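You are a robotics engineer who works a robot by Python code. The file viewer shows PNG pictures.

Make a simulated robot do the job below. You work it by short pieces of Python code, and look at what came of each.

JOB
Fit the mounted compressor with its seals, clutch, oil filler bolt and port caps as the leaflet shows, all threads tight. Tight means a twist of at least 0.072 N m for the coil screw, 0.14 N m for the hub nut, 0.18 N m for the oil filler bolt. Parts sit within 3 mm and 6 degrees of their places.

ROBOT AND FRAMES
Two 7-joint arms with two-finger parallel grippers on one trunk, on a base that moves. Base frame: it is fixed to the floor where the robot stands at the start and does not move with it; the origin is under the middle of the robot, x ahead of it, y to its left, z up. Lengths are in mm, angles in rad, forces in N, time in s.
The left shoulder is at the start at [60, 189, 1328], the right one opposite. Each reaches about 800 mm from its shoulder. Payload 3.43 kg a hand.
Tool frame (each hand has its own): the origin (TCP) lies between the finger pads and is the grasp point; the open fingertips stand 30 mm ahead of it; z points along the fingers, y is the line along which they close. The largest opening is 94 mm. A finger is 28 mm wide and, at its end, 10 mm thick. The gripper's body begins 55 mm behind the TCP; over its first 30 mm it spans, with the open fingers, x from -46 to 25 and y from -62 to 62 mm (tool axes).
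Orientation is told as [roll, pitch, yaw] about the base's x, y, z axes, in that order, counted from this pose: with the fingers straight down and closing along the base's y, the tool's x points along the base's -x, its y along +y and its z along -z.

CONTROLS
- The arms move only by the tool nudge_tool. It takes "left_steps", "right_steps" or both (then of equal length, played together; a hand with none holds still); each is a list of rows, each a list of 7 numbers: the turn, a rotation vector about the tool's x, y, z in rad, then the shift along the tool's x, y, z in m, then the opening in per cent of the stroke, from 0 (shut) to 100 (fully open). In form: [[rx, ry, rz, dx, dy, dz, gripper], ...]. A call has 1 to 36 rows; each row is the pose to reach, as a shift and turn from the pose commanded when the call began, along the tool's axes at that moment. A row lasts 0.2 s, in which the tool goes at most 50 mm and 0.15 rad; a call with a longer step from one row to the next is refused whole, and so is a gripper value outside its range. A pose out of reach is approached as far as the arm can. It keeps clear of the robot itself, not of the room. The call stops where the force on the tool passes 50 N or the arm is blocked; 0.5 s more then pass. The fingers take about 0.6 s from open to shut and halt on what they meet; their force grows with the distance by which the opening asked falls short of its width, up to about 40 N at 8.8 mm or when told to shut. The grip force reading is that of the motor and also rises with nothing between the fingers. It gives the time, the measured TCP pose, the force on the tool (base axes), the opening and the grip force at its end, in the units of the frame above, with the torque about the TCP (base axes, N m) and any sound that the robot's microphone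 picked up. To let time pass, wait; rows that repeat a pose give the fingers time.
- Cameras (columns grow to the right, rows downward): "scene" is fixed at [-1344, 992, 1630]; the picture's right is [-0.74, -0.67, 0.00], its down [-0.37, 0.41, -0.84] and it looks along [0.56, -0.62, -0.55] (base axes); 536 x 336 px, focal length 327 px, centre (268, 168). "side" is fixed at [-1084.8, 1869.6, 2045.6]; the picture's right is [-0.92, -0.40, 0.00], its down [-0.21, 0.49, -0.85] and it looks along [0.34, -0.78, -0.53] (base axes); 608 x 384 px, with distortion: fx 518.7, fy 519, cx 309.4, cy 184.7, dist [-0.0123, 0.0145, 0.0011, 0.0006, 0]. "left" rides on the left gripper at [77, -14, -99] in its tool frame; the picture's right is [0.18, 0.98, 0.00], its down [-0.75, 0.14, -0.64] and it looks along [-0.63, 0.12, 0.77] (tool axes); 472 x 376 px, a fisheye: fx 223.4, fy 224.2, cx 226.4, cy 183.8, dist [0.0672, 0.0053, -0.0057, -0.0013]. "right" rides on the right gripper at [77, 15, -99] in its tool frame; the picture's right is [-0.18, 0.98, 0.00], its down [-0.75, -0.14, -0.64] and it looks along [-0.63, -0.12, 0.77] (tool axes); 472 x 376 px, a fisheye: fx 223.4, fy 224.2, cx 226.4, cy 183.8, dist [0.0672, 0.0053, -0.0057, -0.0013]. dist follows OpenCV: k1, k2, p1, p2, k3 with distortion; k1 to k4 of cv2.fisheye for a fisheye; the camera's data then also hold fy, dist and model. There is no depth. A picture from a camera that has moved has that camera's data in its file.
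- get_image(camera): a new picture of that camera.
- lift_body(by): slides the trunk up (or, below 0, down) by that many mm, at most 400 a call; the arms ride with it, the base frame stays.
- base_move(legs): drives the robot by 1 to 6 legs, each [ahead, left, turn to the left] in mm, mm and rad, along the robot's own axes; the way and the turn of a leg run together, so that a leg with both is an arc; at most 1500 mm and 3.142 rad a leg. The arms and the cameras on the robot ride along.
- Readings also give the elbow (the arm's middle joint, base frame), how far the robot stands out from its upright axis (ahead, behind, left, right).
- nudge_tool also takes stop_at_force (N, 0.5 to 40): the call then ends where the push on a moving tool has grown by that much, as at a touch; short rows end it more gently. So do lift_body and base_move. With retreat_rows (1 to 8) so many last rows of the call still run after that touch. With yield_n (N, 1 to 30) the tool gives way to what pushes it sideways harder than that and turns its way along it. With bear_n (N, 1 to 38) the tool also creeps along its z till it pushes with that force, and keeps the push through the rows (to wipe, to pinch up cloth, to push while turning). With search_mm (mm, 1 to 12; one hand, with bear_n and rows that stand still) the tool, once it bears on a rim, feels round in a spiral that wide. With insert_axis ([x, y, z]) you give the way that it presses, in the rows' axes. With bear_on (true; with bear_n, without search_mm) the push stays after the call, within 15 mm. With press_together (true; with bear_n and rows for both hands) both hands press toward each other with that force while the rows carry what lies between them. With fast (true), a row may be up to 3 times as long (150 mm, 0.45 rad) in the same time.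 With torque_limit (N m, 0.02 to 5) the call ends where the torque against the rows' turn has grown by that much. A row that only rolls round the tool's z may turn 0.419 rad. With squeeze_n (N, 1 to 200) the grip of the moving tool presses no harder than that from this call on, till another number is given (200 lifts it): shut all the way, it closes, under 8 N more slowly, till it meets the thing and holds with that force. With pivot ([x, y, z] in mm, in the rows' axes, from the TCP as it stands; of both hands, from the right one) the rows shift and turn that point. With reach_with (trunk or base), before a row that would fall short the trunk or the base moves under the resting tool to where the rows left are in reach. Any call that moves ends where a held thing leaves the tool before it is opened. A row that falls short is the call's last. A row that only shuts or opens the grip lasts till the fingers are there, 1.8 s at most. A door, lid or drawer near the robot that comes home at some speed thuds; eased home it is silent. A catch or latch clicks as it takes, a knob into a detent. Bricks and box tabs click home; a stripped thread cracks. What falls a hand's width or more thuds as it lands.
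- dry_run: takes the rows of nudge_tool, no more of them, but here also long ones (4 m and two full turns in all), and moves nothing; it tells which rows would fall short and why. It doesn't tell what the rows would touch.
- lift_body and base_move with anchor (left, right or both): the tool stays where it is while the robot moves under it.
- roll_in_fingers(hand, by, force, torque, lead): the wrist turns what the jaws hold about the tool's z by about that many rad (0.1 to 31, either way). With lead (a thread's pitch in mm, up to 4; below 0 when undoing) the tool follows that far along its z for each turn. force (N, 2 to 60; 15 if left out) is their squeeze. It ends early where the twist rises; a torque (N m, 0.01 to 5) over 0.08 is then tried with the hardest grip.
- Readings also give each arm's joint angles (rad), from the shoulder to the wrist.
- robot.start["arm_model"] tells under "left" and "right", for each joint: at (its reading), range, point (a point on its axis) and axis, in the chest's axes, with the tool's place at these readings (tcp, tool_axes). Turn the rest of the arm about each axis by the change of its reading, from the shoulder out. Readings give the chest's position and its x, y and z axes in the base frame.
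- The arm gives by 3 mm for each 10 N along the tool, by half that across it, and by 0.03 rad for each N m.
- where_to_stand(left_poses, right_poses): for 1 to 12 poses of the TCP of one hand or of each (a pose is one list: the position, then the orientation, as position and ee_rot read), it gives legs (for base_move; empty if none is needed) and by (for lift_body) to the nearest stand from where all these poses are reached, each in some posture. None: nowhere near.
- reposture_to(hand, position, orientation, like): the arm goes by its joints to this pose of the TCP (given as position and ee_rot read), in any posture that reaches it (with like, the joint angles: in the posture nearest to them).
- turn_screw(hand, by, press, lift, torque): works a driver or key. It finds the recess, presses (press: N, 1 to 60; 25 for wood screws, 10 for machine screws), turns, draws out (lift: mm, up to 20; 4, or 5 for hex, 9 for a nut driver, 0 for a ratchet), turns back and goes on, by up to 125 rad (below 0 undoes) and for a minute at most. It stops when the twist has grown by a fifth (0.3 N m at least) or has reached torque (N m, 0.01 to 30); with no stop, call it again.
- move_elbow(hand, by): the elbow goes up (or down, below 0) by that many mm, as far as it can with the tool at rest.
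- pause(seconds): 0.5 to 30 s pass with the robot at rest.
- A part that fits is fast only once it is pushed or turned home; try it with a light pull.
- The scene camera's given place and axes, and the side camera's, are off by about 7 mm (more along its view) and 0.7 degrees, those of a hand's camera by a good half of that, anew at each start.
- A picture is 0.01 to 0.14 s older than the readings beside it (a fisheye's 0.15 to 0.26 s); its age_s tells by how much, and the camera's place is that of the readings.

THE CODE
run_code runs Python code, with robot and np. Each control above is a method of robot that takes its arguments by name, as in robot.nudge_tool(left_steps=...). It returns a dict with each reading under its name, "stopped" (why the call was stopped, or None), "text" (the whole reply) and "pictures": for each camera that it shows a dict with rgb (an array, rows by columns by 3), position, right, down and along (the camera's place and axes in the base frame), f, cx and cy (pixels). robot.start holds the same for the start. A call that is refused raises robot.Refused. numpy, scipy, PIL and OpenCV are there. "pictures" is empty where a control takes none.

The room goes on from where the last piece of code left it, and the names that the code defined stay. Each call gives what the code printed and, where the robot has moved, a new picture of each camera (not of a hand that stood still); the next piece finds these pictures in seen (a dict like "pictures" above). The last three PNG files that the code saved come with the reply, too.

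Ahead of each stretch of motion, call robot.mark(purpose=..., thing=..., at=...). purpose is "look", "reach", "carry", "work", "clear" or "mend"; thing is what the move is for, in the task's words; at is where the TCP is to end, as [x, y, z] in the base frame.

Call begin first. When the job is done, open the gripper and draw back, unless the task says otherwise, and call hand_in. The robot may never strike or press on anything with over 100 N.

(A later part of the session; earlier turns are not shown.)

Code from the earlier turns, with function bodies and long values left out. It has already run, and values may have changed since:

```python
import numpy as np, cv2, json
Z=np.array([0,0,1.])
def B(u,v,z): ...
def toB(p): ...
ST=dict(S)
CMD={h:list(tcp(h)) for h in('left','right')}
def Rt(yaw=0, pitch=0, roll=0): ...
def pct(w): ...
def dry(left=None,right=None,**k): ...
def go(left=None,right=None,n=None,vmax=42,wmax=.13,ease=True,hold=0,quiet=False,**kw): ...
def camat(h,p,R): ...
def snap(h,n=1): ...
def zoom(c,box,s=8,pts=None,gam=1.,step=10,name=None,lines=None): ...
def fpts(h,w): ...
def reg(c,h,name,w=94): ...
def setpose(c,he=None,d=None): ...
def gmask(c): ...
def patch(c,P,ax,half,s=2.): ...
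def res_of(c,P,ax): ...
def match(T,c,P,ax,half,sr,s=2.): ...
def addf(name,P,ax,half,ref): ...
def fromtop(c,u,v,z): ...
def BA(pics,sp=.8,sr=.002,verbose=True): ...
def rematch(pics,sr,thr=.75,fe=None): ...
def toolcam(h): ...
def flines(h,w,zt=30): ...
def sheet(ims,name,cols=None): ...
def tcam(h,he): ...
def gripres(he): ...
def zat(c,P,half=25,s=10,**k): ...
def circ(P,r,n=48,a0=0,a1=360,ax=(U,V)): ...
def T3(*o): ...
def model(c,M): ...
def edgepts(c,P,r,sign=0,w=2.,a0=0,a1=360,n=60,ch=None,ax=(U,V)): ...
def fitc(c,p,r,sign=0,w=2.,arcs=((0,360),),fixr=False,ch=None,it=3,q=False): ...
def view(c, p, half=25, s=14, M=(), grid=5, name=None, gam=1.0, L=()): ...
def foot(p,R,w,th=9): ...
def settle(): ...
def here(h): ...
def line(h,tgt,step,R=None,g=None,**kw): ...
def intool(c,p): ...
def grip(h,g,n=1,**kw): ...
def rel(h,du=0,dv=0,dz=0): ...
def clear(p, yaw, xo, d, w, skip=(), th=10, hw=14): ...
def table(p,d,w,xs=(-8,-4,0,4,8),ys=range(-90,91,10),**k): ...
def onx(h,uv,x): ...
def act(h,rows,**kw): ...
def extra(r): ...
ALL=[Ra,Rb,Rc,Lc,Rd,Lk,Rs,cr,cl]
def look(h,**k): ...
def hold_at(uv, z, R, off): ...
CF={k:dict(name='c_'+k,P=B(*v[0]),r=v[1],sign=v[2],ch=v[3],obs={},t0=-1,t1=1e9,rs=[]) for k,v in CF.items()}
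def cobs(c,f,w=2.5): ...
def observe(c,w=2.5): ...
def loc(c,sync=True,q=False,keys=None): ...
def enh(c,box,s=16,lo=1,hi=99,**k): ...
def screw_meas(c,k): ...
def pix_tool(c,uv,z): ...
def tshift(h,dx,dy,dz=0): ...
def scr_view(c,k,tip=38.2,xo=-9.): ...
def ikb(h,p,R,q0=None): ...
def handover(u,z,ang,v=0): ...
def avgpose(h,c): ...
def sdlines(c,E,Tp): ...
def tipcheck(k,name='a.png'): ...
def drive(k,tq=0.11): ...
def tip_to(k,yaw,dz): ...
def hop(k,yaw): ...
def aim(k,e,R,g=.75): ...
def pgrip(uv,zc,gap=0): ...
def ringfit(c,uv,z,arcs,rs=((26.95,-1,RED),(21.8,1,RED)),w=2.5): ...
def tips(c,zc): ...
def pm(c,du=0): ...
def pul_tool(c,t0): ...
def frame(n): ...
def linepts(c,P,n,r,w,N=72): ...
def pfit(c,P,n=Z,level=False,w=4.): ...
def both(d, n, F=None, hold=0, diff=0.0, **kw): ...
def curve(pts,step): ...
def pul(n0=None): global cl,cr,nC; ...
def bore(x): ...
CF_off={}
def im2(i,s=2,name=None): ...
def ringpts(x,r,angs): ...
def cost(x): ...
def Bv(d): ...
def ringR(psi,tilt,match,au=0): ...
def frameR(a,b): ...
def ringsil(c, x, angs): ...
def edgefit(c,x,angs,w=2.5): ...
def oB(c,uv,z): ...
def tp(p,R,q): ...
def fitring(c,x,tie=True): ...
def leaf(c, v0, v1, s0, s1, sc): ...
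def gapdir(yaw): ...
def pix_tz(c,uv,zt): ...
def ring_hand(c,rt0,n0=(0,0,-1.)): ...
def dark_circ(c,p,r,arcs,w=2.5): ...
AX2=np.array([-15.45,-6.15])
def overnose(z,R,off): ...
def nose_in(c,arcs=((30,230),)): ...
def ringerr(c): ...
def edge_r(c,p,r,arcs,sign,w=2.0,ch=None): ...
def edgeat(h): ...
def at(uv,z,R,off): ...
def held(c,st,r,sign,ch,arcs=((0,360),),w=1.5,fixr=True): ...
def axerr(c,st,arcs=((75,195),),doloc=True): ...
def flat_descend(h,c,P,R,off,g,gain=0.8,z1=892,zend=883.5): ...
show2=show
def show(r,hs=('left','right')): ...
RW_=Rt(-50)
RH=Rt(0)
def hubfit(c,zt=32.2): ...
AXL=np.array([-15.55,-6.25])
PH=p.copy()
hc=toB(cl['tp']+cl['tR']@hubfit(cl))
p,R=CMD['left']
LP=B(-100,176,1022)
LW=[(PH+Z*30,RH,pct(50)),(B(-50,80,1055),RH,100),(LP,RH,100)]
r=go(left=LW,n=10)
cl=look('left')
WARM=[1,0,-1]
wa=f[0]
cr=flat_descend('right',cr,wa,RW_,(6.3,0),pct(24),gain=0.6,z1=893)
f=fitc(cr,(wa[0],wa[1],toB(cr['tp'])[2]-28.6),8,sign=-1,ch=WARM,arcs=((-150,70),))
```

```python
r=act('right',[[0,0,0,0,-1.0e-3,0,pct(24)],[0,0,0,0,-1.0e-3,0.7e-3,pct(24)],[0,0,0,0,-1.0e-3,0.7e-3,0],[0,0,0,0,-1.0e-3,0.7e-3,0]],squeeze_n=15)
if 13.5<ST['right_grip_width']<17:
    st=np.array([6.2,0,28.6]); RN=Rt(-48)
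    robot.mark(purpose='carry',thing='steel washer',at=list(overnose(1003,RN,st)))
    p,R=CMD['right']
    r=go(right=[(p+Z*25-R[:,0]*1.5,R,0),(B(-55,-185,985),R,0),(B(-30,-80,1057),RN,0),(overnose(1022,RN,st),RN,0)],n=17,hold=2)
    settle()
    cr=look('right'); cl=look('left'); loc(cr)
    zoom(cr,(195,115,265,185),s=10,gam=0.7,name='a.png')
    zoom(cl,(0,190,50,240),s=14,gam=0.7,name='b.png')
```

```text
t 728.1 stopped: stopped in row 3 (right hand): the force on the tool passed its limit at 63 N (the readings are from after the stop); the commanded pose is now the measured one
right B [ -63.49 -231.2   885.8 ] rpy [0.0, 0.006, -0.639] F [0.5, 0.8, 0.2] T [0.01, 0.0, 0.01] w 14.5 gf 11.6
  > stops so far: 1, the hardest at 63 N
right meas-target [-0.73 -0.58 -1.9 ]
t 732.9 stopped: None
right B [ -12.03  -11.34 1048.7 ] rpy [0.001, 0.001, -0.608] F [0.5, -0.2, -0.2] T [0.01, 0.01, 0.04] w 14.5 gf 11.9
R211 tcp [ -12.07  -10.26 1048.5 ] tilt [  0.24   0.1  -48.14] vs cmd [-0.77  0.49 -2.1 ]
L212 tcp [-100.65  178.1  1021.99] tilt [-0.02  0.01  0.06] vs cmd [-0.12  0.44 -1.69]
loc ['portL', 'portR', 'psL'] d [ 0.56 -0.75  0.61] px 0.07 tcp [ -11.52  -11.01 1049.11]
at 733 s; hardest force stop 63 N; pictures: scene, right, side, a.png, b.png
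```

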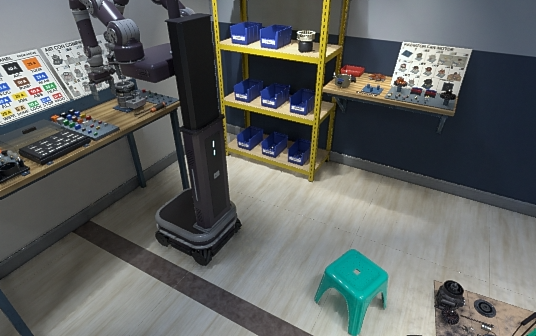

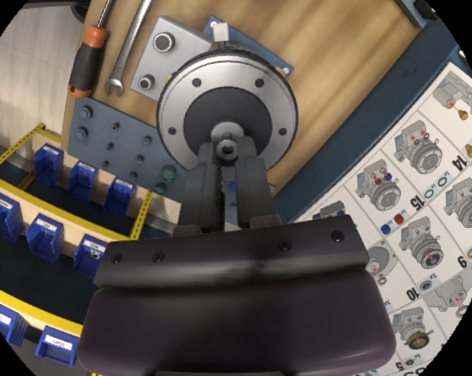

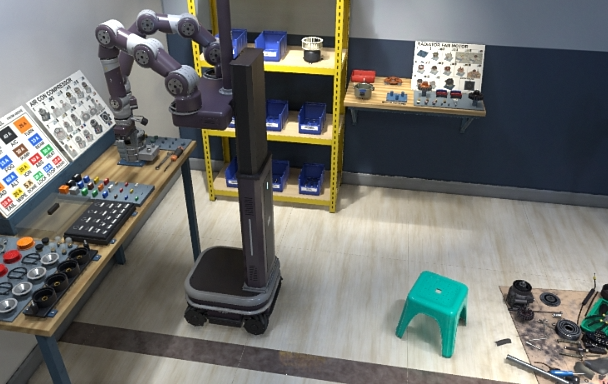

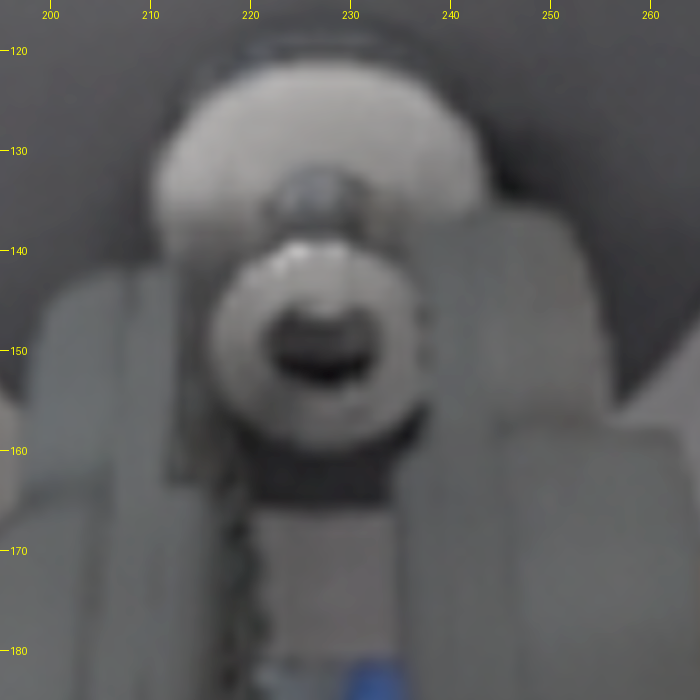

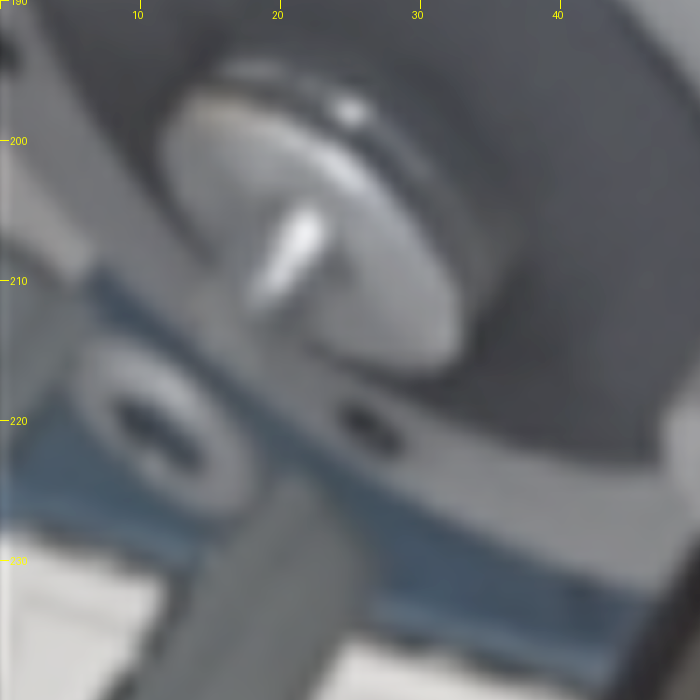

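```python
print(held(cr,st,3.9,1,None,fixr=False), held(cr,st,8,-1,None,arcs=((-80,-10),(80,190)),fixr=False))
def hubax(c,arcs=((60,205),)):
    f=fitc(c,(AX2[0],AX2[1],990.7),35.87,sign=1,arcs=arcs,q=True,fixr=False)
    g=fitc(c,(AX2[0],AX2[1],990.7),35.87,sign=1,arcs=arcs,q=True,fixr=True)
    return f[0][:2],f[1],g[0][:2]
print(hubax(cr))
fitc(cr,(AX2[0],AX2[1],1001.6),13,sign=-1,arcs=((70,200),))
q=toB(cr['tp']+cr['tR']@st)
view(cr,q,half=12,s=30,name='a.png',gam=0.7,M=[(tuple(q),4.2),(tuple(q),8)])
```

```text
circle [ -15.55   -6.21 1020.52] r 3.94 n 72 mad 0.09
circle [ -15.33   -6.65 1020.52] r 8.07 n 36 mad 0.09
[ 6.23  0.09 28.6 ] [ 5.75 -0.05 28.6 ]
(array([-15.59,  -6.02]), np.float64(35.67142138798923), array([-15.42,  -6.2 ]))
circle [ -15.21   -6.63 1001.6 ] r 13.00 n 26 mad 0.09
at 733 s; pictures: a.png
```

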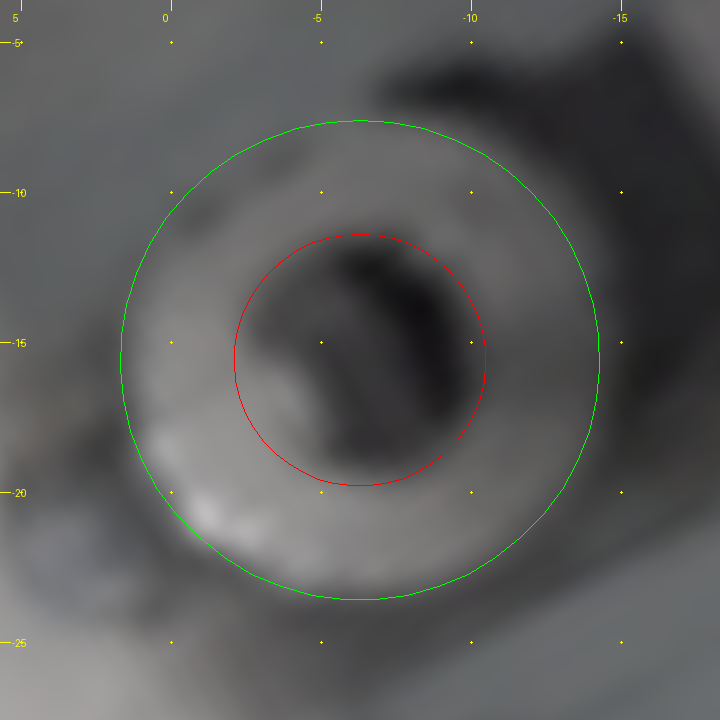

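```python
st=np.array([5.7,0,29.2])
def axerr2(c,st):
    loc(c,q=True)
    a=hubax(c)[2]
    p=toB(c['tp']+c['tR']@st); print('axis',np.round(a,2),'part',np.round(p,2),'err',np.round(p[:2]-a,2)); return p[:2]-a,p[2],a
p,R=CMD['right']; zs=toB(p+R@st)[2]
r=go(right=[(p+Bv((0,0.4,1014.2-zs)),R,0)],n=5,hold=1)
settle()
cr=look('right'); cl=look('left')
e,zs,a=axerr2(cr,st); show2(cr,cl,a,zs,st,box=(3,197,33,227))
```

```text
right meas-target [-1.26 -0.85  2.1 ]
t 734.6 stopped: None
right B [ -12.78  -11.47 1045.5 ] rpy [0.001, 0.001, -0.608] F [0.1, 0.4, 0.9] T [0.0, -0.01, 0.02] w 14.5 gf 11.8
R213 tcp [ -14.11  -10.96 1045.32] tilt [  0.14   0.03 -48.18] vs cmd [-2.59 -0.34  1.93]
L214 tcp [-100.65  178.1  1021.98] tilt [-0.02  0.01  0.06] vs cmd [-0. -0. -0.]
axis [-15.48  -6.11] part [ -16.95   -6.91 1017.01] err [-1.47 -0.8 ]
at 735 s; pictures: scene, right, side, a.png
```

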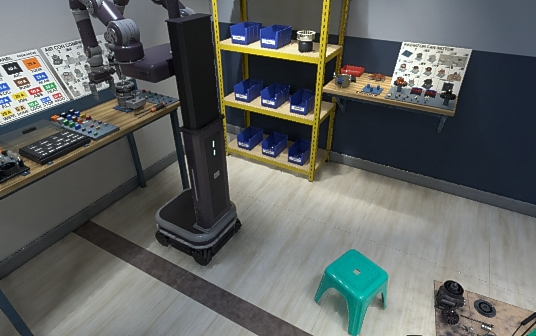

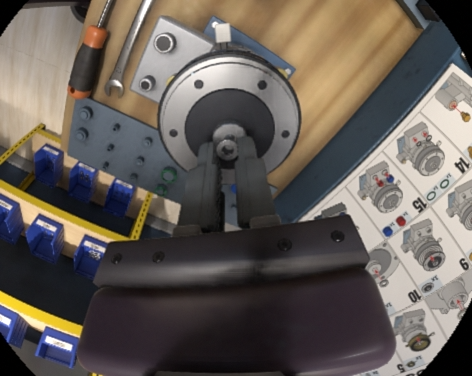

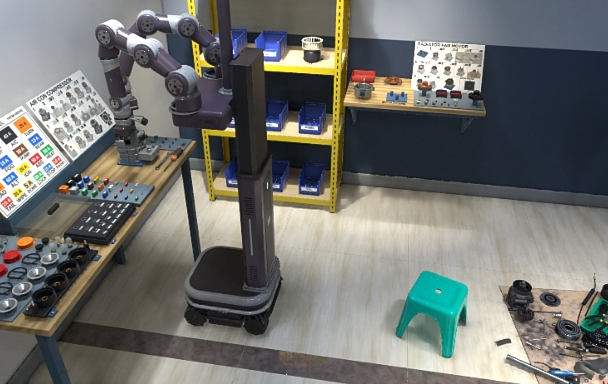

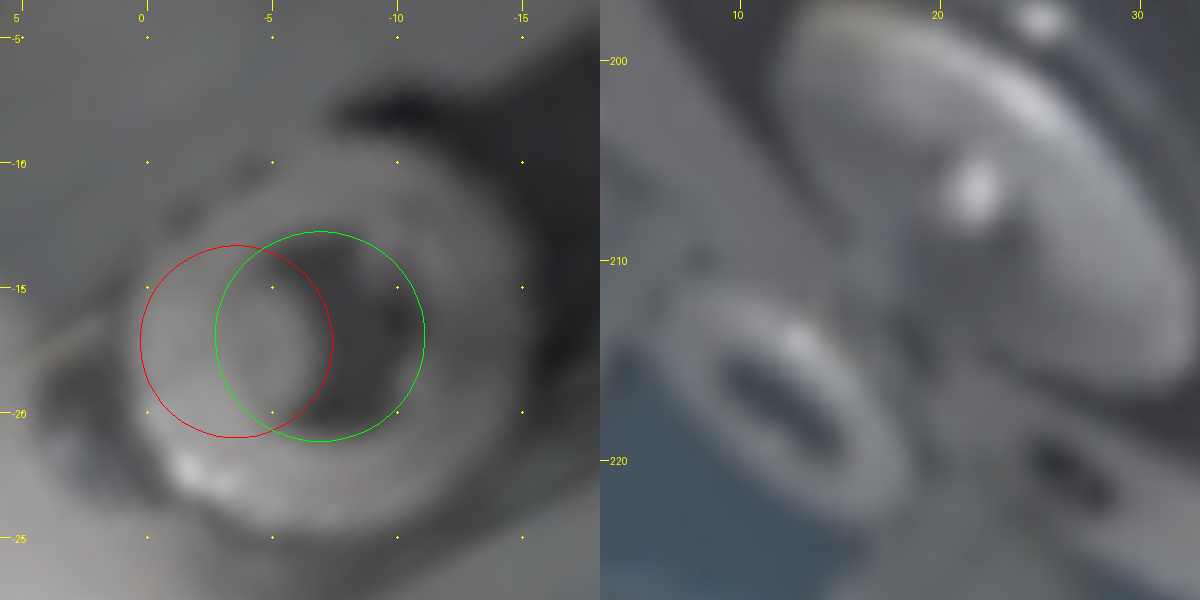

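```python
p,R=CMD['right']
r=go(right=[(p+Bv((-0.85*e[0],-0.85*e[1],1013.6-zs)),R,0)],n=4,hold=1)
settle()
cr=look('right'); cl=look('left')
e,zs,a=axerr2(cr,st); show2(cr,cl,a,zs,st,box=(3,197,33,227))
```

```text
right meas-target [-0.77  2.33  0.3 ]
t 736.2 stopped: None
right B [ -12.73   -8.19 1043.1 ] rpy [0.001, 0.001, -0.608] F [0.5, 0.3, 0.4] T [-0.01, 0.01, 0.0] w 14.5 gf 12.2
R215 tcp [ -14.48  -10.32 1040.77] tilt [  0.19   0.29 -48.16] vs cmd [-2.52  0.21 -2.04]
L216 tcp [-100.65  178.1  1021.98] tilt [-0.02  0.01  0.06] vs cmd [0. 0. 0.]
axis [-15.7   -6.42] part [ -16.35   -6.56 1012.23] err [-0.64 -0.14]
at 737 s; pictures: scene, right, side, a.png
```

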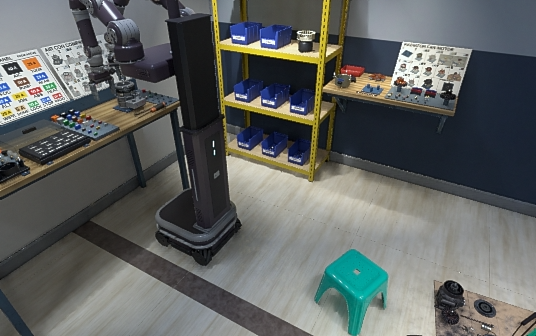

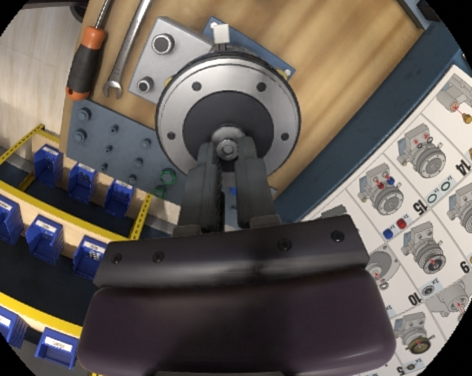

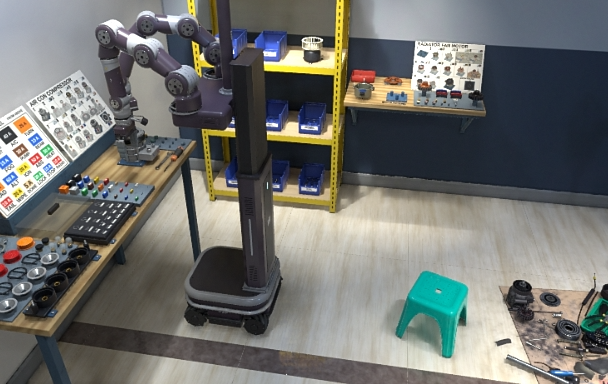

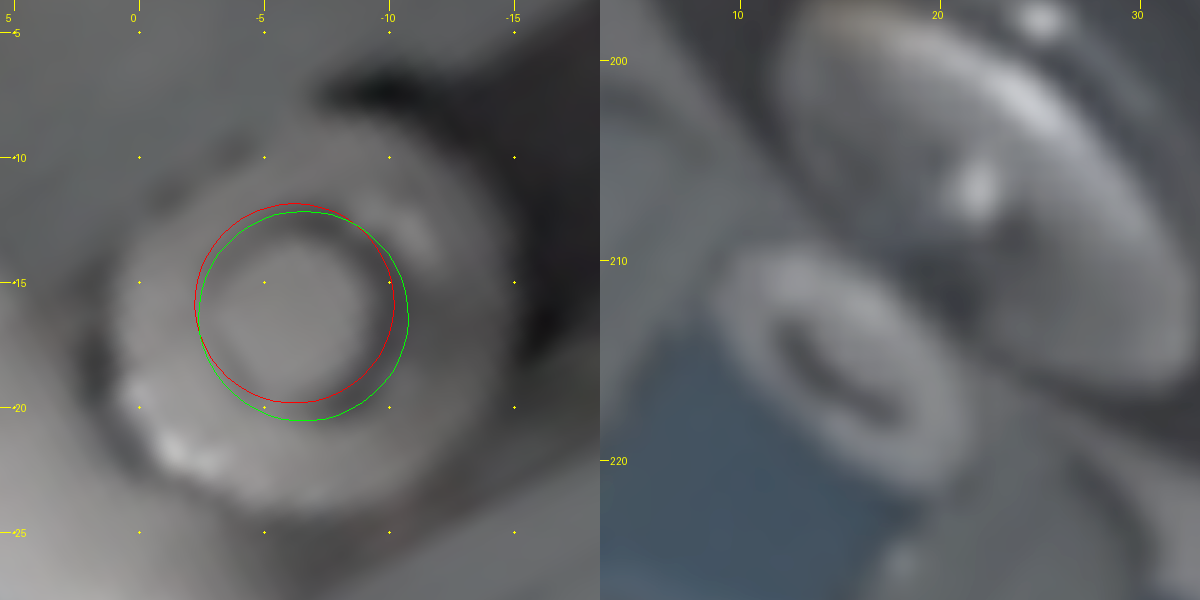

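```python
p,R=CMD['right']
r=go(right=[(p+Bv((0.35,0.2,-0.8)),R,0),(p+Bv((0.3,0.3,-12.5)),R,0)],n=11,ease=False,stop_at_force=3)
settle()
cr=look('right'); cl=look('left')
e,zs,a=axerr2(cr,st); print(ST['right_mean force']); show2(cr,cl,a,zs,st,box=(5,192,35,222))
```

```text
t 739.3 stopped: stopped in row 10 (right hand): the force on the tool changed by as much as was asked; the commanded pose now lies on the row's line, as far along as the tool got
right B [ -10.69   -8.26 1032.4 ] rpy [-0.003, -0.007, -0.608] F [-0.3, -0.2, 0.1] T [0.02, 0.03, -0.04] w 14.5 gf 12.1
R217 tcp [ -13.08  -10.21 1032.96] tilt [  0.01  -0.27 -48.14] vs cmd [-2.39 -1.95  0.56]
L218 tcp [-100.67  178.01 1021.99] tilt [-0.02  0.01  0.06] vs cmd [-0.02 -0.09  0.  ]
axis [-15.11  -5.96] part [ -14.74   -5.73 1003.89] err [0.36 0.23]
[0.01, 0.12, -0.04]
at 740 s; pictures: scene, right, side, a.png
```

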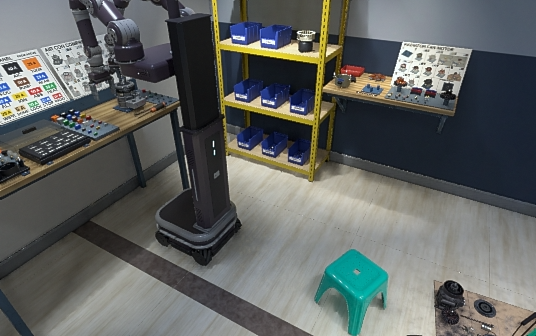

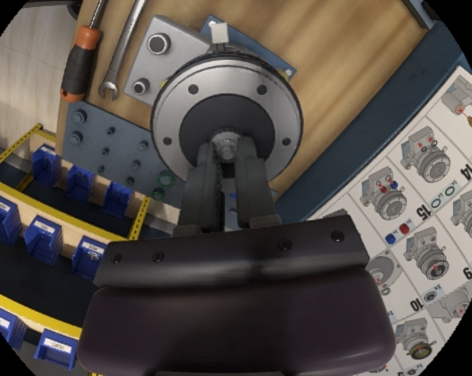

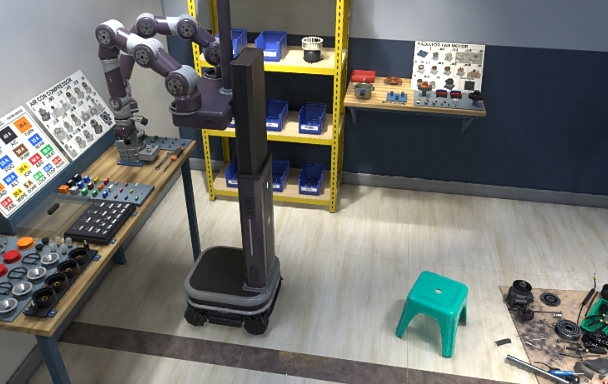

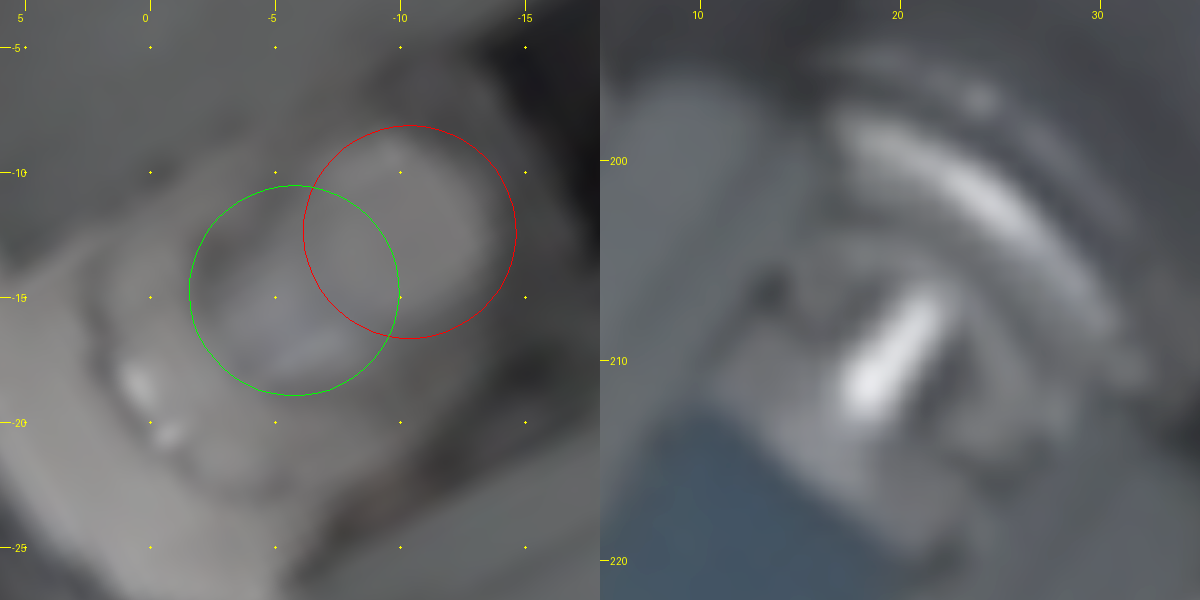

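```python
p,R=CMD['right']
robot.mark(purpose='clear',thing='steel washer',at=list(p+Z*22))
r=go(right=[(p,R,pct(24))],n=1,hold=1,quiet=True)
r=go(right=[(p+Z*22,R,pct(24))],n=3,quiet=True)
cl=look('left'); cr=look('right',sync=False)
names={c['name']:i for i,c in enumerate(ALL)}
c9=ALL[names['R209']]; c46=ALL[names['R146']]
ims=[view(cr,(AX2[0],AX2[1],1003.5),half=15,s=16,gam=0.8),zoom(cl,(5,192,35,222),s=16,gam=0.8),
     view(c9,(-25.8,-136.5,871),half=15,s=16,gam=0.8),view(ALL[names['R13']],(-25.8,-136.5,871),half=15,s=16,gam=0.8),
     view(ALL[names['R150']],(27.5,-216.5,875),half=15,s=16,gam=0.8),view(ALL[names['R13']],(27.5,-216.5,875),half=15,s=16,gam=0.8)]
sheet(ims,'a.png',cols=3)
```

```text
L219 tcp [-100.66  178.09 1021.97] tilt [-0.03  0.01  0.06] vs cmd [ 0.01  0.09 -0.01]
R220 tcp [ -12.02  -10.51 1054.28] tilt [  0.05  -0.29 -48.11] vs cmd [-0.95 -0.62 -0.84]
at 741 s; pictures: scene, right, side, a.png
```

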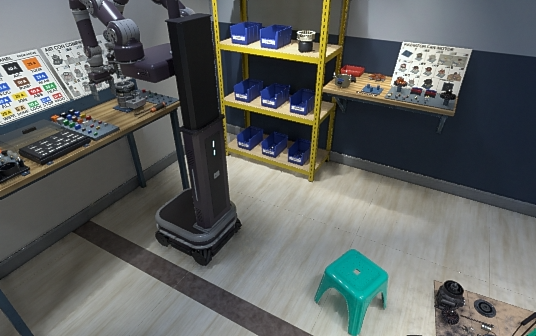

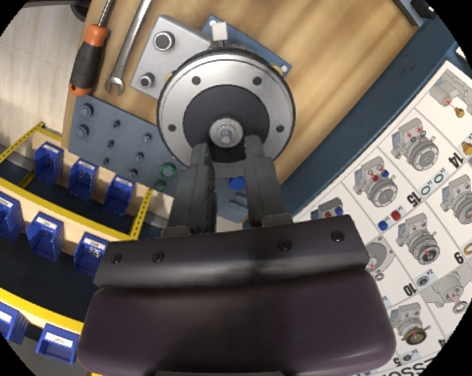

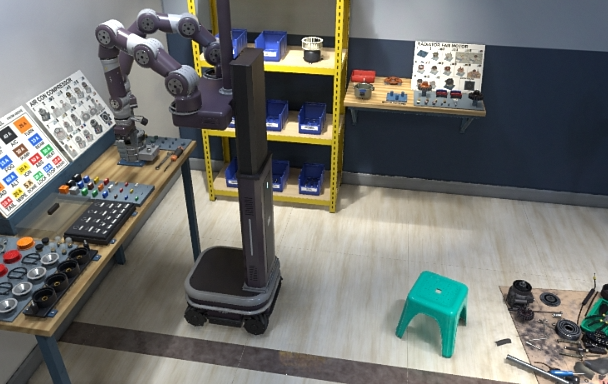

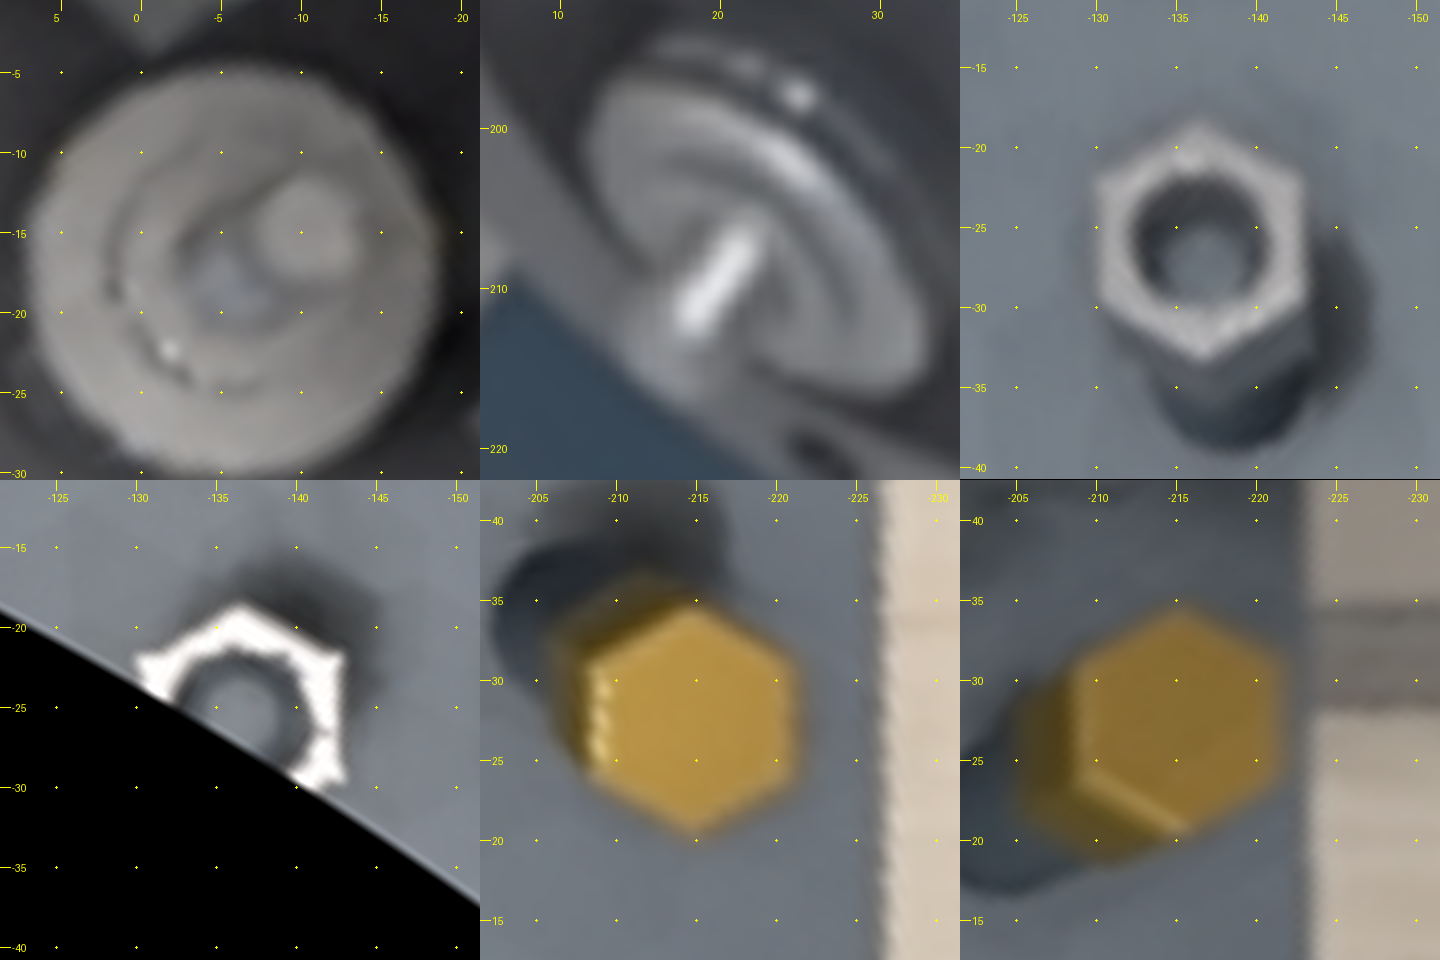

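```python
nut=np.array([-25.8,-136.5]); RNut=Rt(60)
robot.mark(purpose='reach',thing='hub nut',at=list(B(nut[0],nut[1],896)))
RW=[(B(-20,-100,1048),Rt(0),pct(22)),(B(-25,-140,985),Rt(50),pct(22)),(B(nut[0],nut[1]-1,945),RNut,pct(22)),(B(nut[0],nut[1],912),RNut,pct(22))]
dry(right=RW,n=19)
r=go(right=RW,n=19)
settle()
cr=look('right'); loc(cr)
f=fitc(cr,(nut[0],nut[1],871),4.2,sign=1); print(intool(cr,f[0]))
def hexl(p,af,a0): return [np.array([B(p[0]+af/np.sqrt(3)*np.cos(np.radians(a0+60*k)),p[1]+af/np.sqrt(3)*np.sin(np.radians(a0+60*k)),p[2]) for k in range(7)])]
view(cr,(nut[0],nut[1],871),half=18,s=22,name='a.png',gam=0.7,M=[((nut[0],nut[1],871),4.2)])
```

```text
19 rows; every row is in reach
right meas-target [ 2.23  0.27 -0.2 ]
t 745.6 stopped: None
right B [ -23.57 -136.23  911.8 ] rpy [0.001, -0.001, 1.279] F [-0.6, 0.6, 0.4] T [0.02, -0.03, 0.01] w 22.3 gf 0.0
R221 tcp [ -24.47 -137.73  910.32] tilt [ 0.1  -0.03 59.98] vs cmd [ 1.33 -1.23 -1.68]
loc ['portL', 'portR', 'psR', 'spring', 'oS'] d [ 0.63 -0.27  0.82] px 0.08 tcp [ -23.84 -138.    911.13]
circle [ -25.59 -136.61  871.  ] r 4.04 n 72 mad 0.07
[-0.32  2.14 40.14]
at 746 s; pictures: scene, right, side, a.png
```

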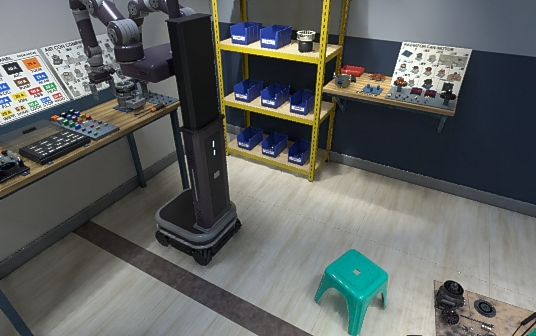

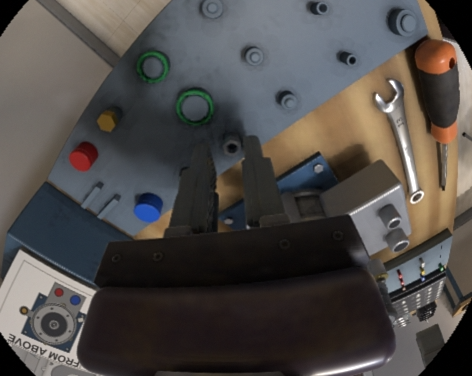

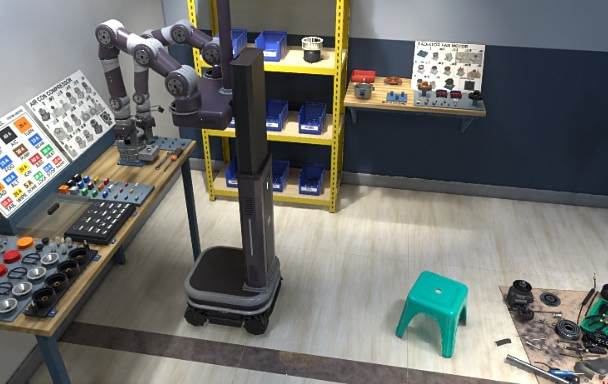

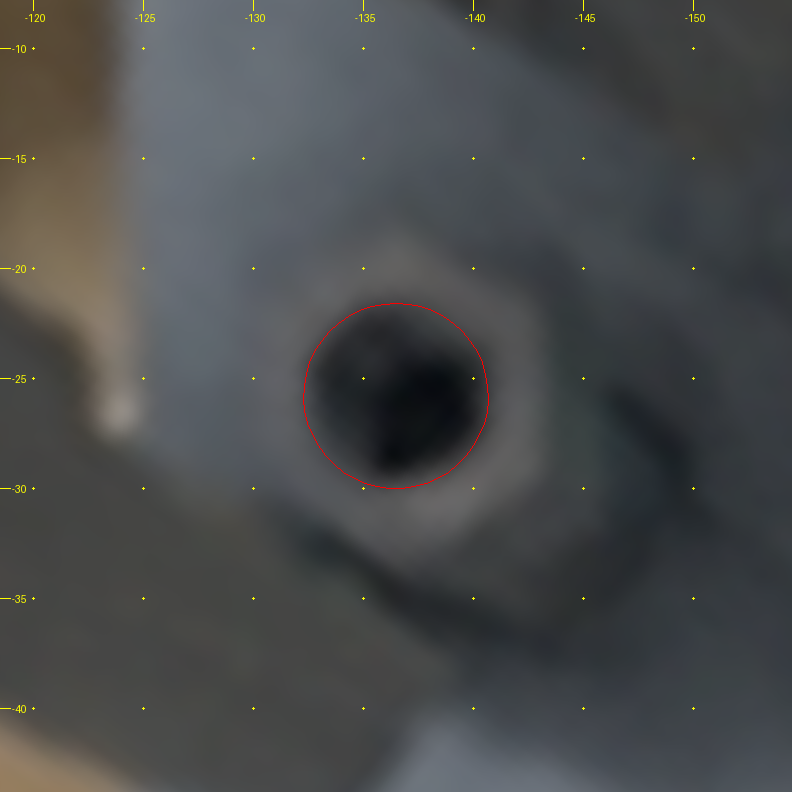

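```python
p,R=CMD['right']
t=B(f[0][0],f[0][1],896.3); t[:2]=p[:2]+0.55*(t[:2]-p[:2])
r=go(right=[(t+Z*7,RNut,pct(21))],n=2,quiet=True)
r=line('right',t,2.0,stop_at_force=3)
settle()
cr=look('right'); loc(cr)
f=fitc(cr,(nut[0],nut[1],871),4.1,sign=1); print(intool(cr,f[0]))
view(cr,(nut[0],nut[1],871),half=18,s=22,name='a.png',gam=0.6,M=[((nut[0],nut[1],871),4.2)])
```

```text
right meas-target [-3.25  2.47 -1.1 ]
t 748.2 stopped: None
right B [ -28.05 -134.76  895.2 ] rpy [0.003, -0.001, 1.279] F [0.1, 0.3, 0.2] T [0.0, -0.01, 0.01] w 21.0 gf 0.1
R222 tcp [ -26.69 -136.32  896.19] tilt [ 0.22  0.04 60.02] vs cmd [-1.89  0.91 -0.11]
loc ['portL', 'portR', 'psR', 'spring', 'oS'] d [-0.31 -0.59 -0.14] px 0.05 tcp [ -27.   -136.92  896.05]
circle [ -25.63 -136.58  871.  ] r 4.17 n 72 mad 0.08
[-1.   -1.12 25.04]
at 749 s; pictures: scene, right, side, a.png
```

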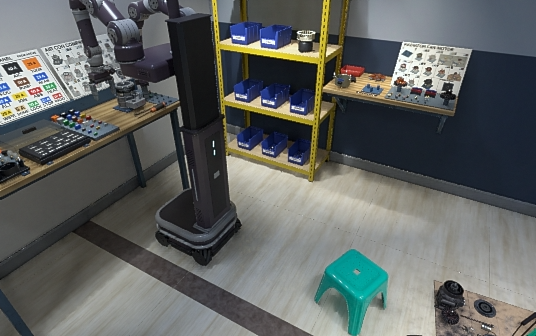

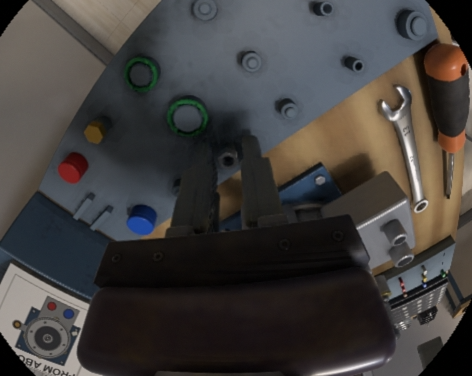

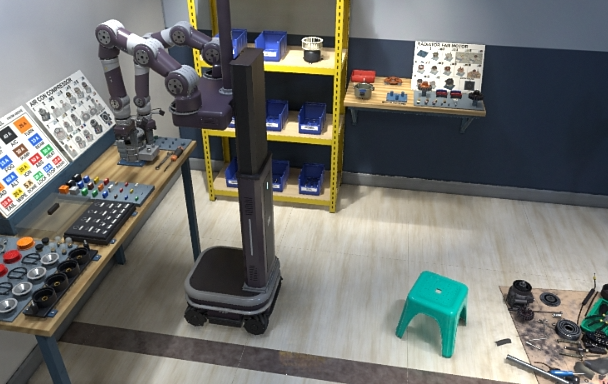

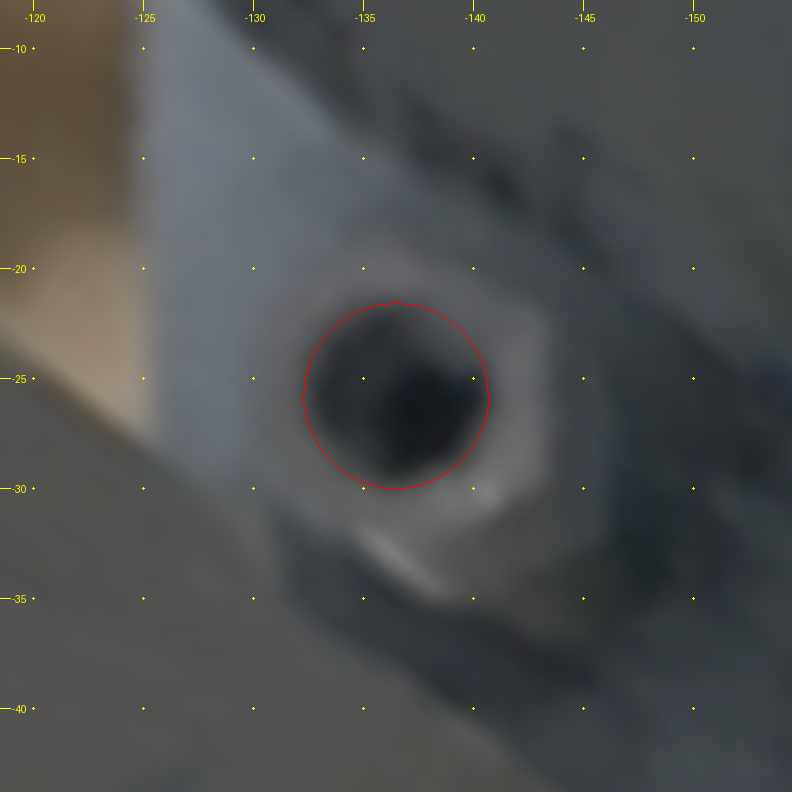

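```python
r=act('right',[[0,0,0,-0.9e-3,-1.0e-3,0,pct(21)]]*2+[[0,0,0,-0.9e-3,-1.0e-3,0,0]]*2,squeeze_n=20)
settle()
cr=look('right'); loc(cr)
f=fitc(cr,(nut[0],nut[1],871),4.1,sign=1,w=1.2); nt=intool(cr,f[0]); print(nt,ST['right_mean force'])
view(cr,(nut[0],nut[1],871),half=18,s=22,name='a.png',gam=0.6,M=[(tuple(f[0]),4.2)])
```

```text
t 750.2 stopped: None
right B [ -25.61 -136.16  896.9 ] rpy [0.004, -0.005, 1.281] F [-1.1, -0.5, 0.2] T [0.0, 0.0, 0.03] w 12.4 gf 19.7
  > stops so far: 1, the hardest at 63 N
R223 tcp [ -25.6  -136.81  896.54] tilt [ 0.2  -0.14 60.14] vs cmd [ 0.01 -0.65 -0.36]
loc ['portL', 'portR', 'psR', 'spring', 'oS'] d [-0.09 -0.15  0.1 ] px 0.07 tcp [ -25.68 -136.96  896.65]
circle [ -25.53 -137.31  871.  ] r 4.05 n 72 mad 0.13
[ 0.29 -0.4  25.64] [-0.38, 0.45, 0.02]
at 751 s; pictures: scene, right, side, a.png
```

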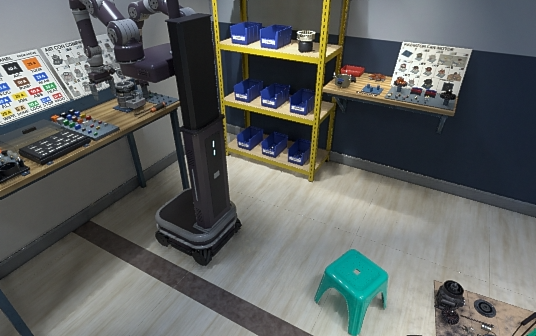

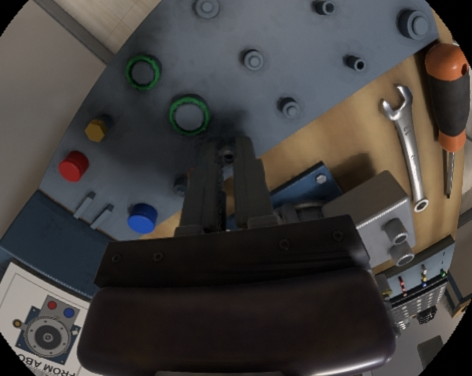

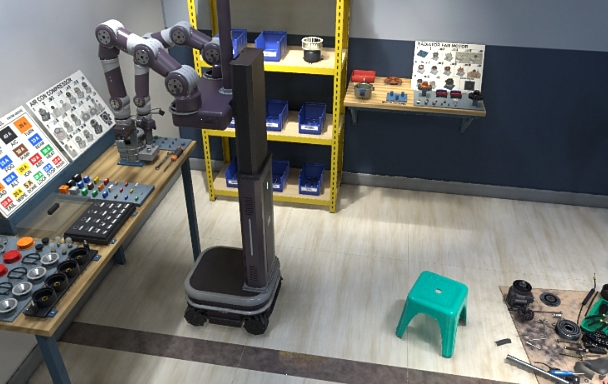

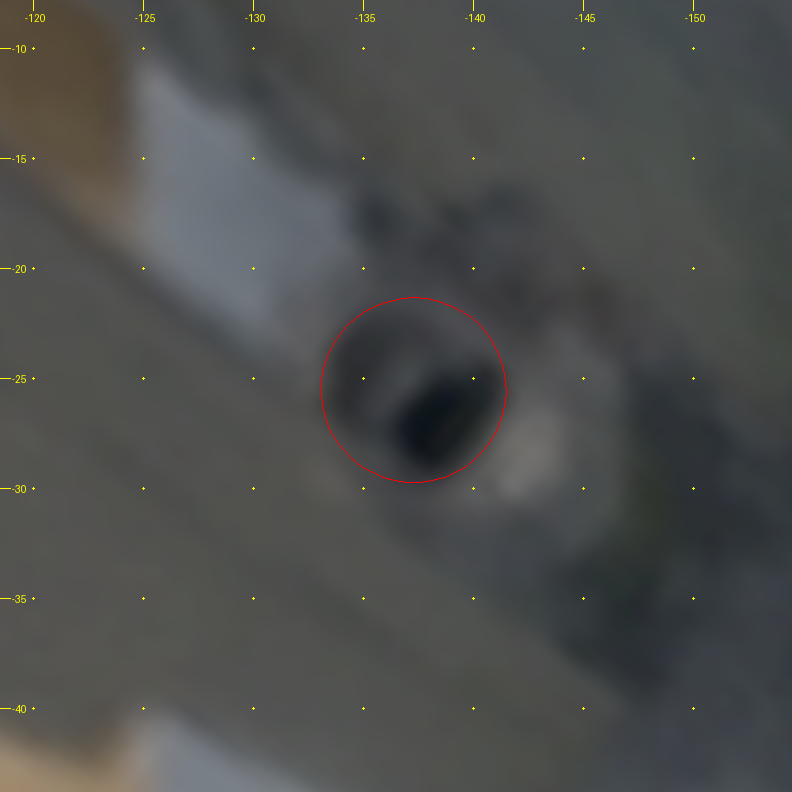

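```python
CF_off['nut']=CF.pop('nut')
nt=np.array([0.2,-0.1,25.6]); nb=np.array([0.2,-0.1,32.1])
p,R=CMD['right']
robot.mark(purpose='carry',thing='hub nut',at=list(overnose(1010,RNut,nb)))
r=go(right=[(p+Z*12,R,0)],n=3,quiet=True,ease=False)
r=go(right=[(p+Z*45,RNut,0),(B(-24,-132,1010),RNut,0),(B(-18,-65,1057),RNut,0),(overnose(1021,RNut,nb),RNut,0)],n=14,hold=2)
settle()
cr=look('right'); cl=look('left'); loc(cr)
print(held(cr,nt,4.1,1,None,w=1.2,fixr=False))
f=fitc(cr,(AX2[0],AX2[1],990.7),35.87,sign=1,arcs=((165,315),),fixr=False)
q=toB(cr['tp']+cr['tR']@nt); print(q)
ims=[view(cr,q,half=15,s=20,gam=0.7,M=[(tuple(q),4.2),((AX2[0],AX2[1],1011.8),4)]),zoom(cl,(0,197,40,237),s=15,gam=0.7)]
sheet(ims,'a.png',cols=2)
```

```text
right meas-target [ 0.25  3.86 -1.6 ]
t 755.1 stopped: None
right B [ -15.18   -2.06 1051.5 ] rpy [0.0, -0.001, 1.281] F [0.3, 1.0, -0.8] T [0.01, -0.01, 0.0] w 12.4 gf 19.7
R224 tcp [ -15.42   -3.12 1052.06] tilt [ 0.12 -0.14 60.13] vs cmd [ 0.02  2.81 -1.04]
L225 tcp [-100.65  178.09 1021.98] tilt [-0.02  0.01  0.05] vs cmd [ 0.01 -0.    0.01]
loc ['portL', 'portR', 'psR', 'spring', 'cu'] d [ 1.05 -1.26  0.15] px 0.07 tcp [ -14.37   -4.38 1052.21]
circle [ -14.59   -4.98 1026.61] r 3.61 n 72 mad 0.22
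[ 0.68 -0.14 25.6 ]
circle [-15.39  -6.54 990.7 ] r 35.83 n 30 mad 0.06
[ -14.39   -4.55 1026.61]
at 756 s; pictures: scene, right, side, a.png
```

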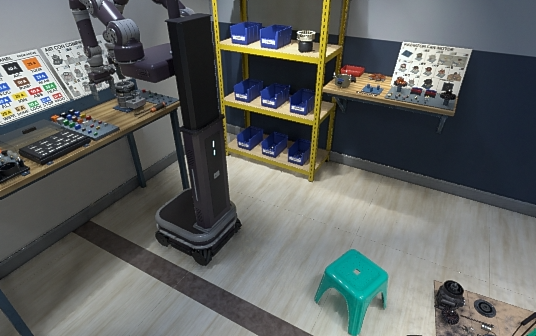

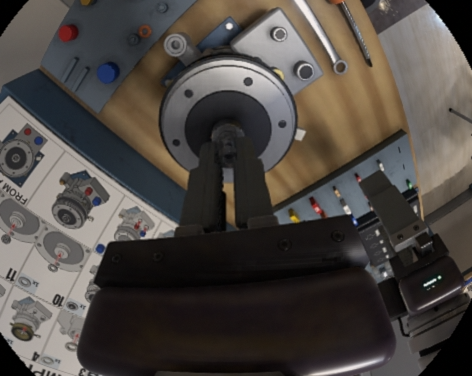

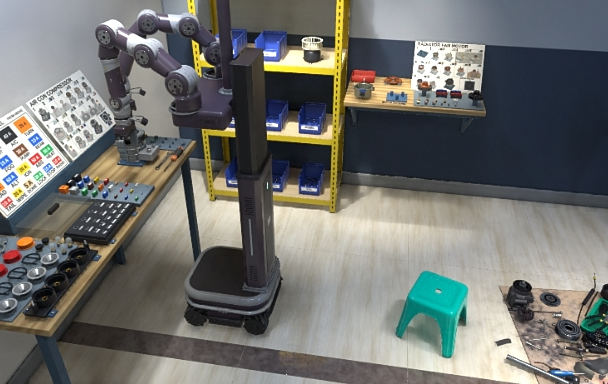

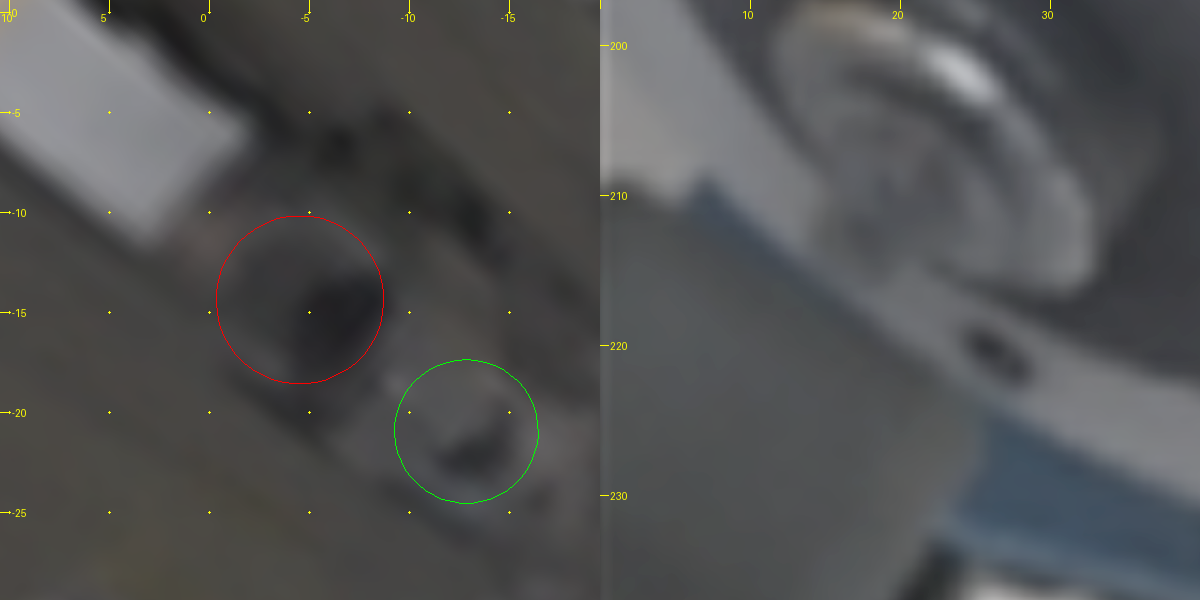

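```python
def axerr3(c,st,arcs=((165,315),)):
    loc(c,q=True)
    a=hubax(c,arcs)[2]
    p=toB(c['tp']+c['tR']@st); print('axis',np.round(a,2),'part',np.round(p,2),'err',np.round(p[:2]-a,2)); return p[:2]-a,p[2],a
p,R=CMD['right']; zs=toB(p+R@nb)[2]
r=go(right=[(p+Bv((-0.3,-0.8,1013.6-zs)),R,0)],n=5,hold=1)
settle()
cr=look('right'); e,zs,a=axerr3(cr,nb)
```

```text
right meas-target [-1.21  1.02  0.3 ]
t 756.8 stopped: None
right B [ -15.88   -4.16 1046.  ] rpy [0.0, -0.001, 1.281] F [-0.5, 0.8, -0.4] T [0.0, 0.0, 0.0] w 12.4 gf 19.6
R226 tcp [ -15.4    -5.48 1046.02] tilt [ 0.01 -0.09 60.21] vs cmd [-0.73 -0.3   0.31]
axis [-15.36  -6.39] part [ -16.16   -5.91 1013.83] err [-0.81  0.47]
at 757 s; pictures: scene, right, side
```

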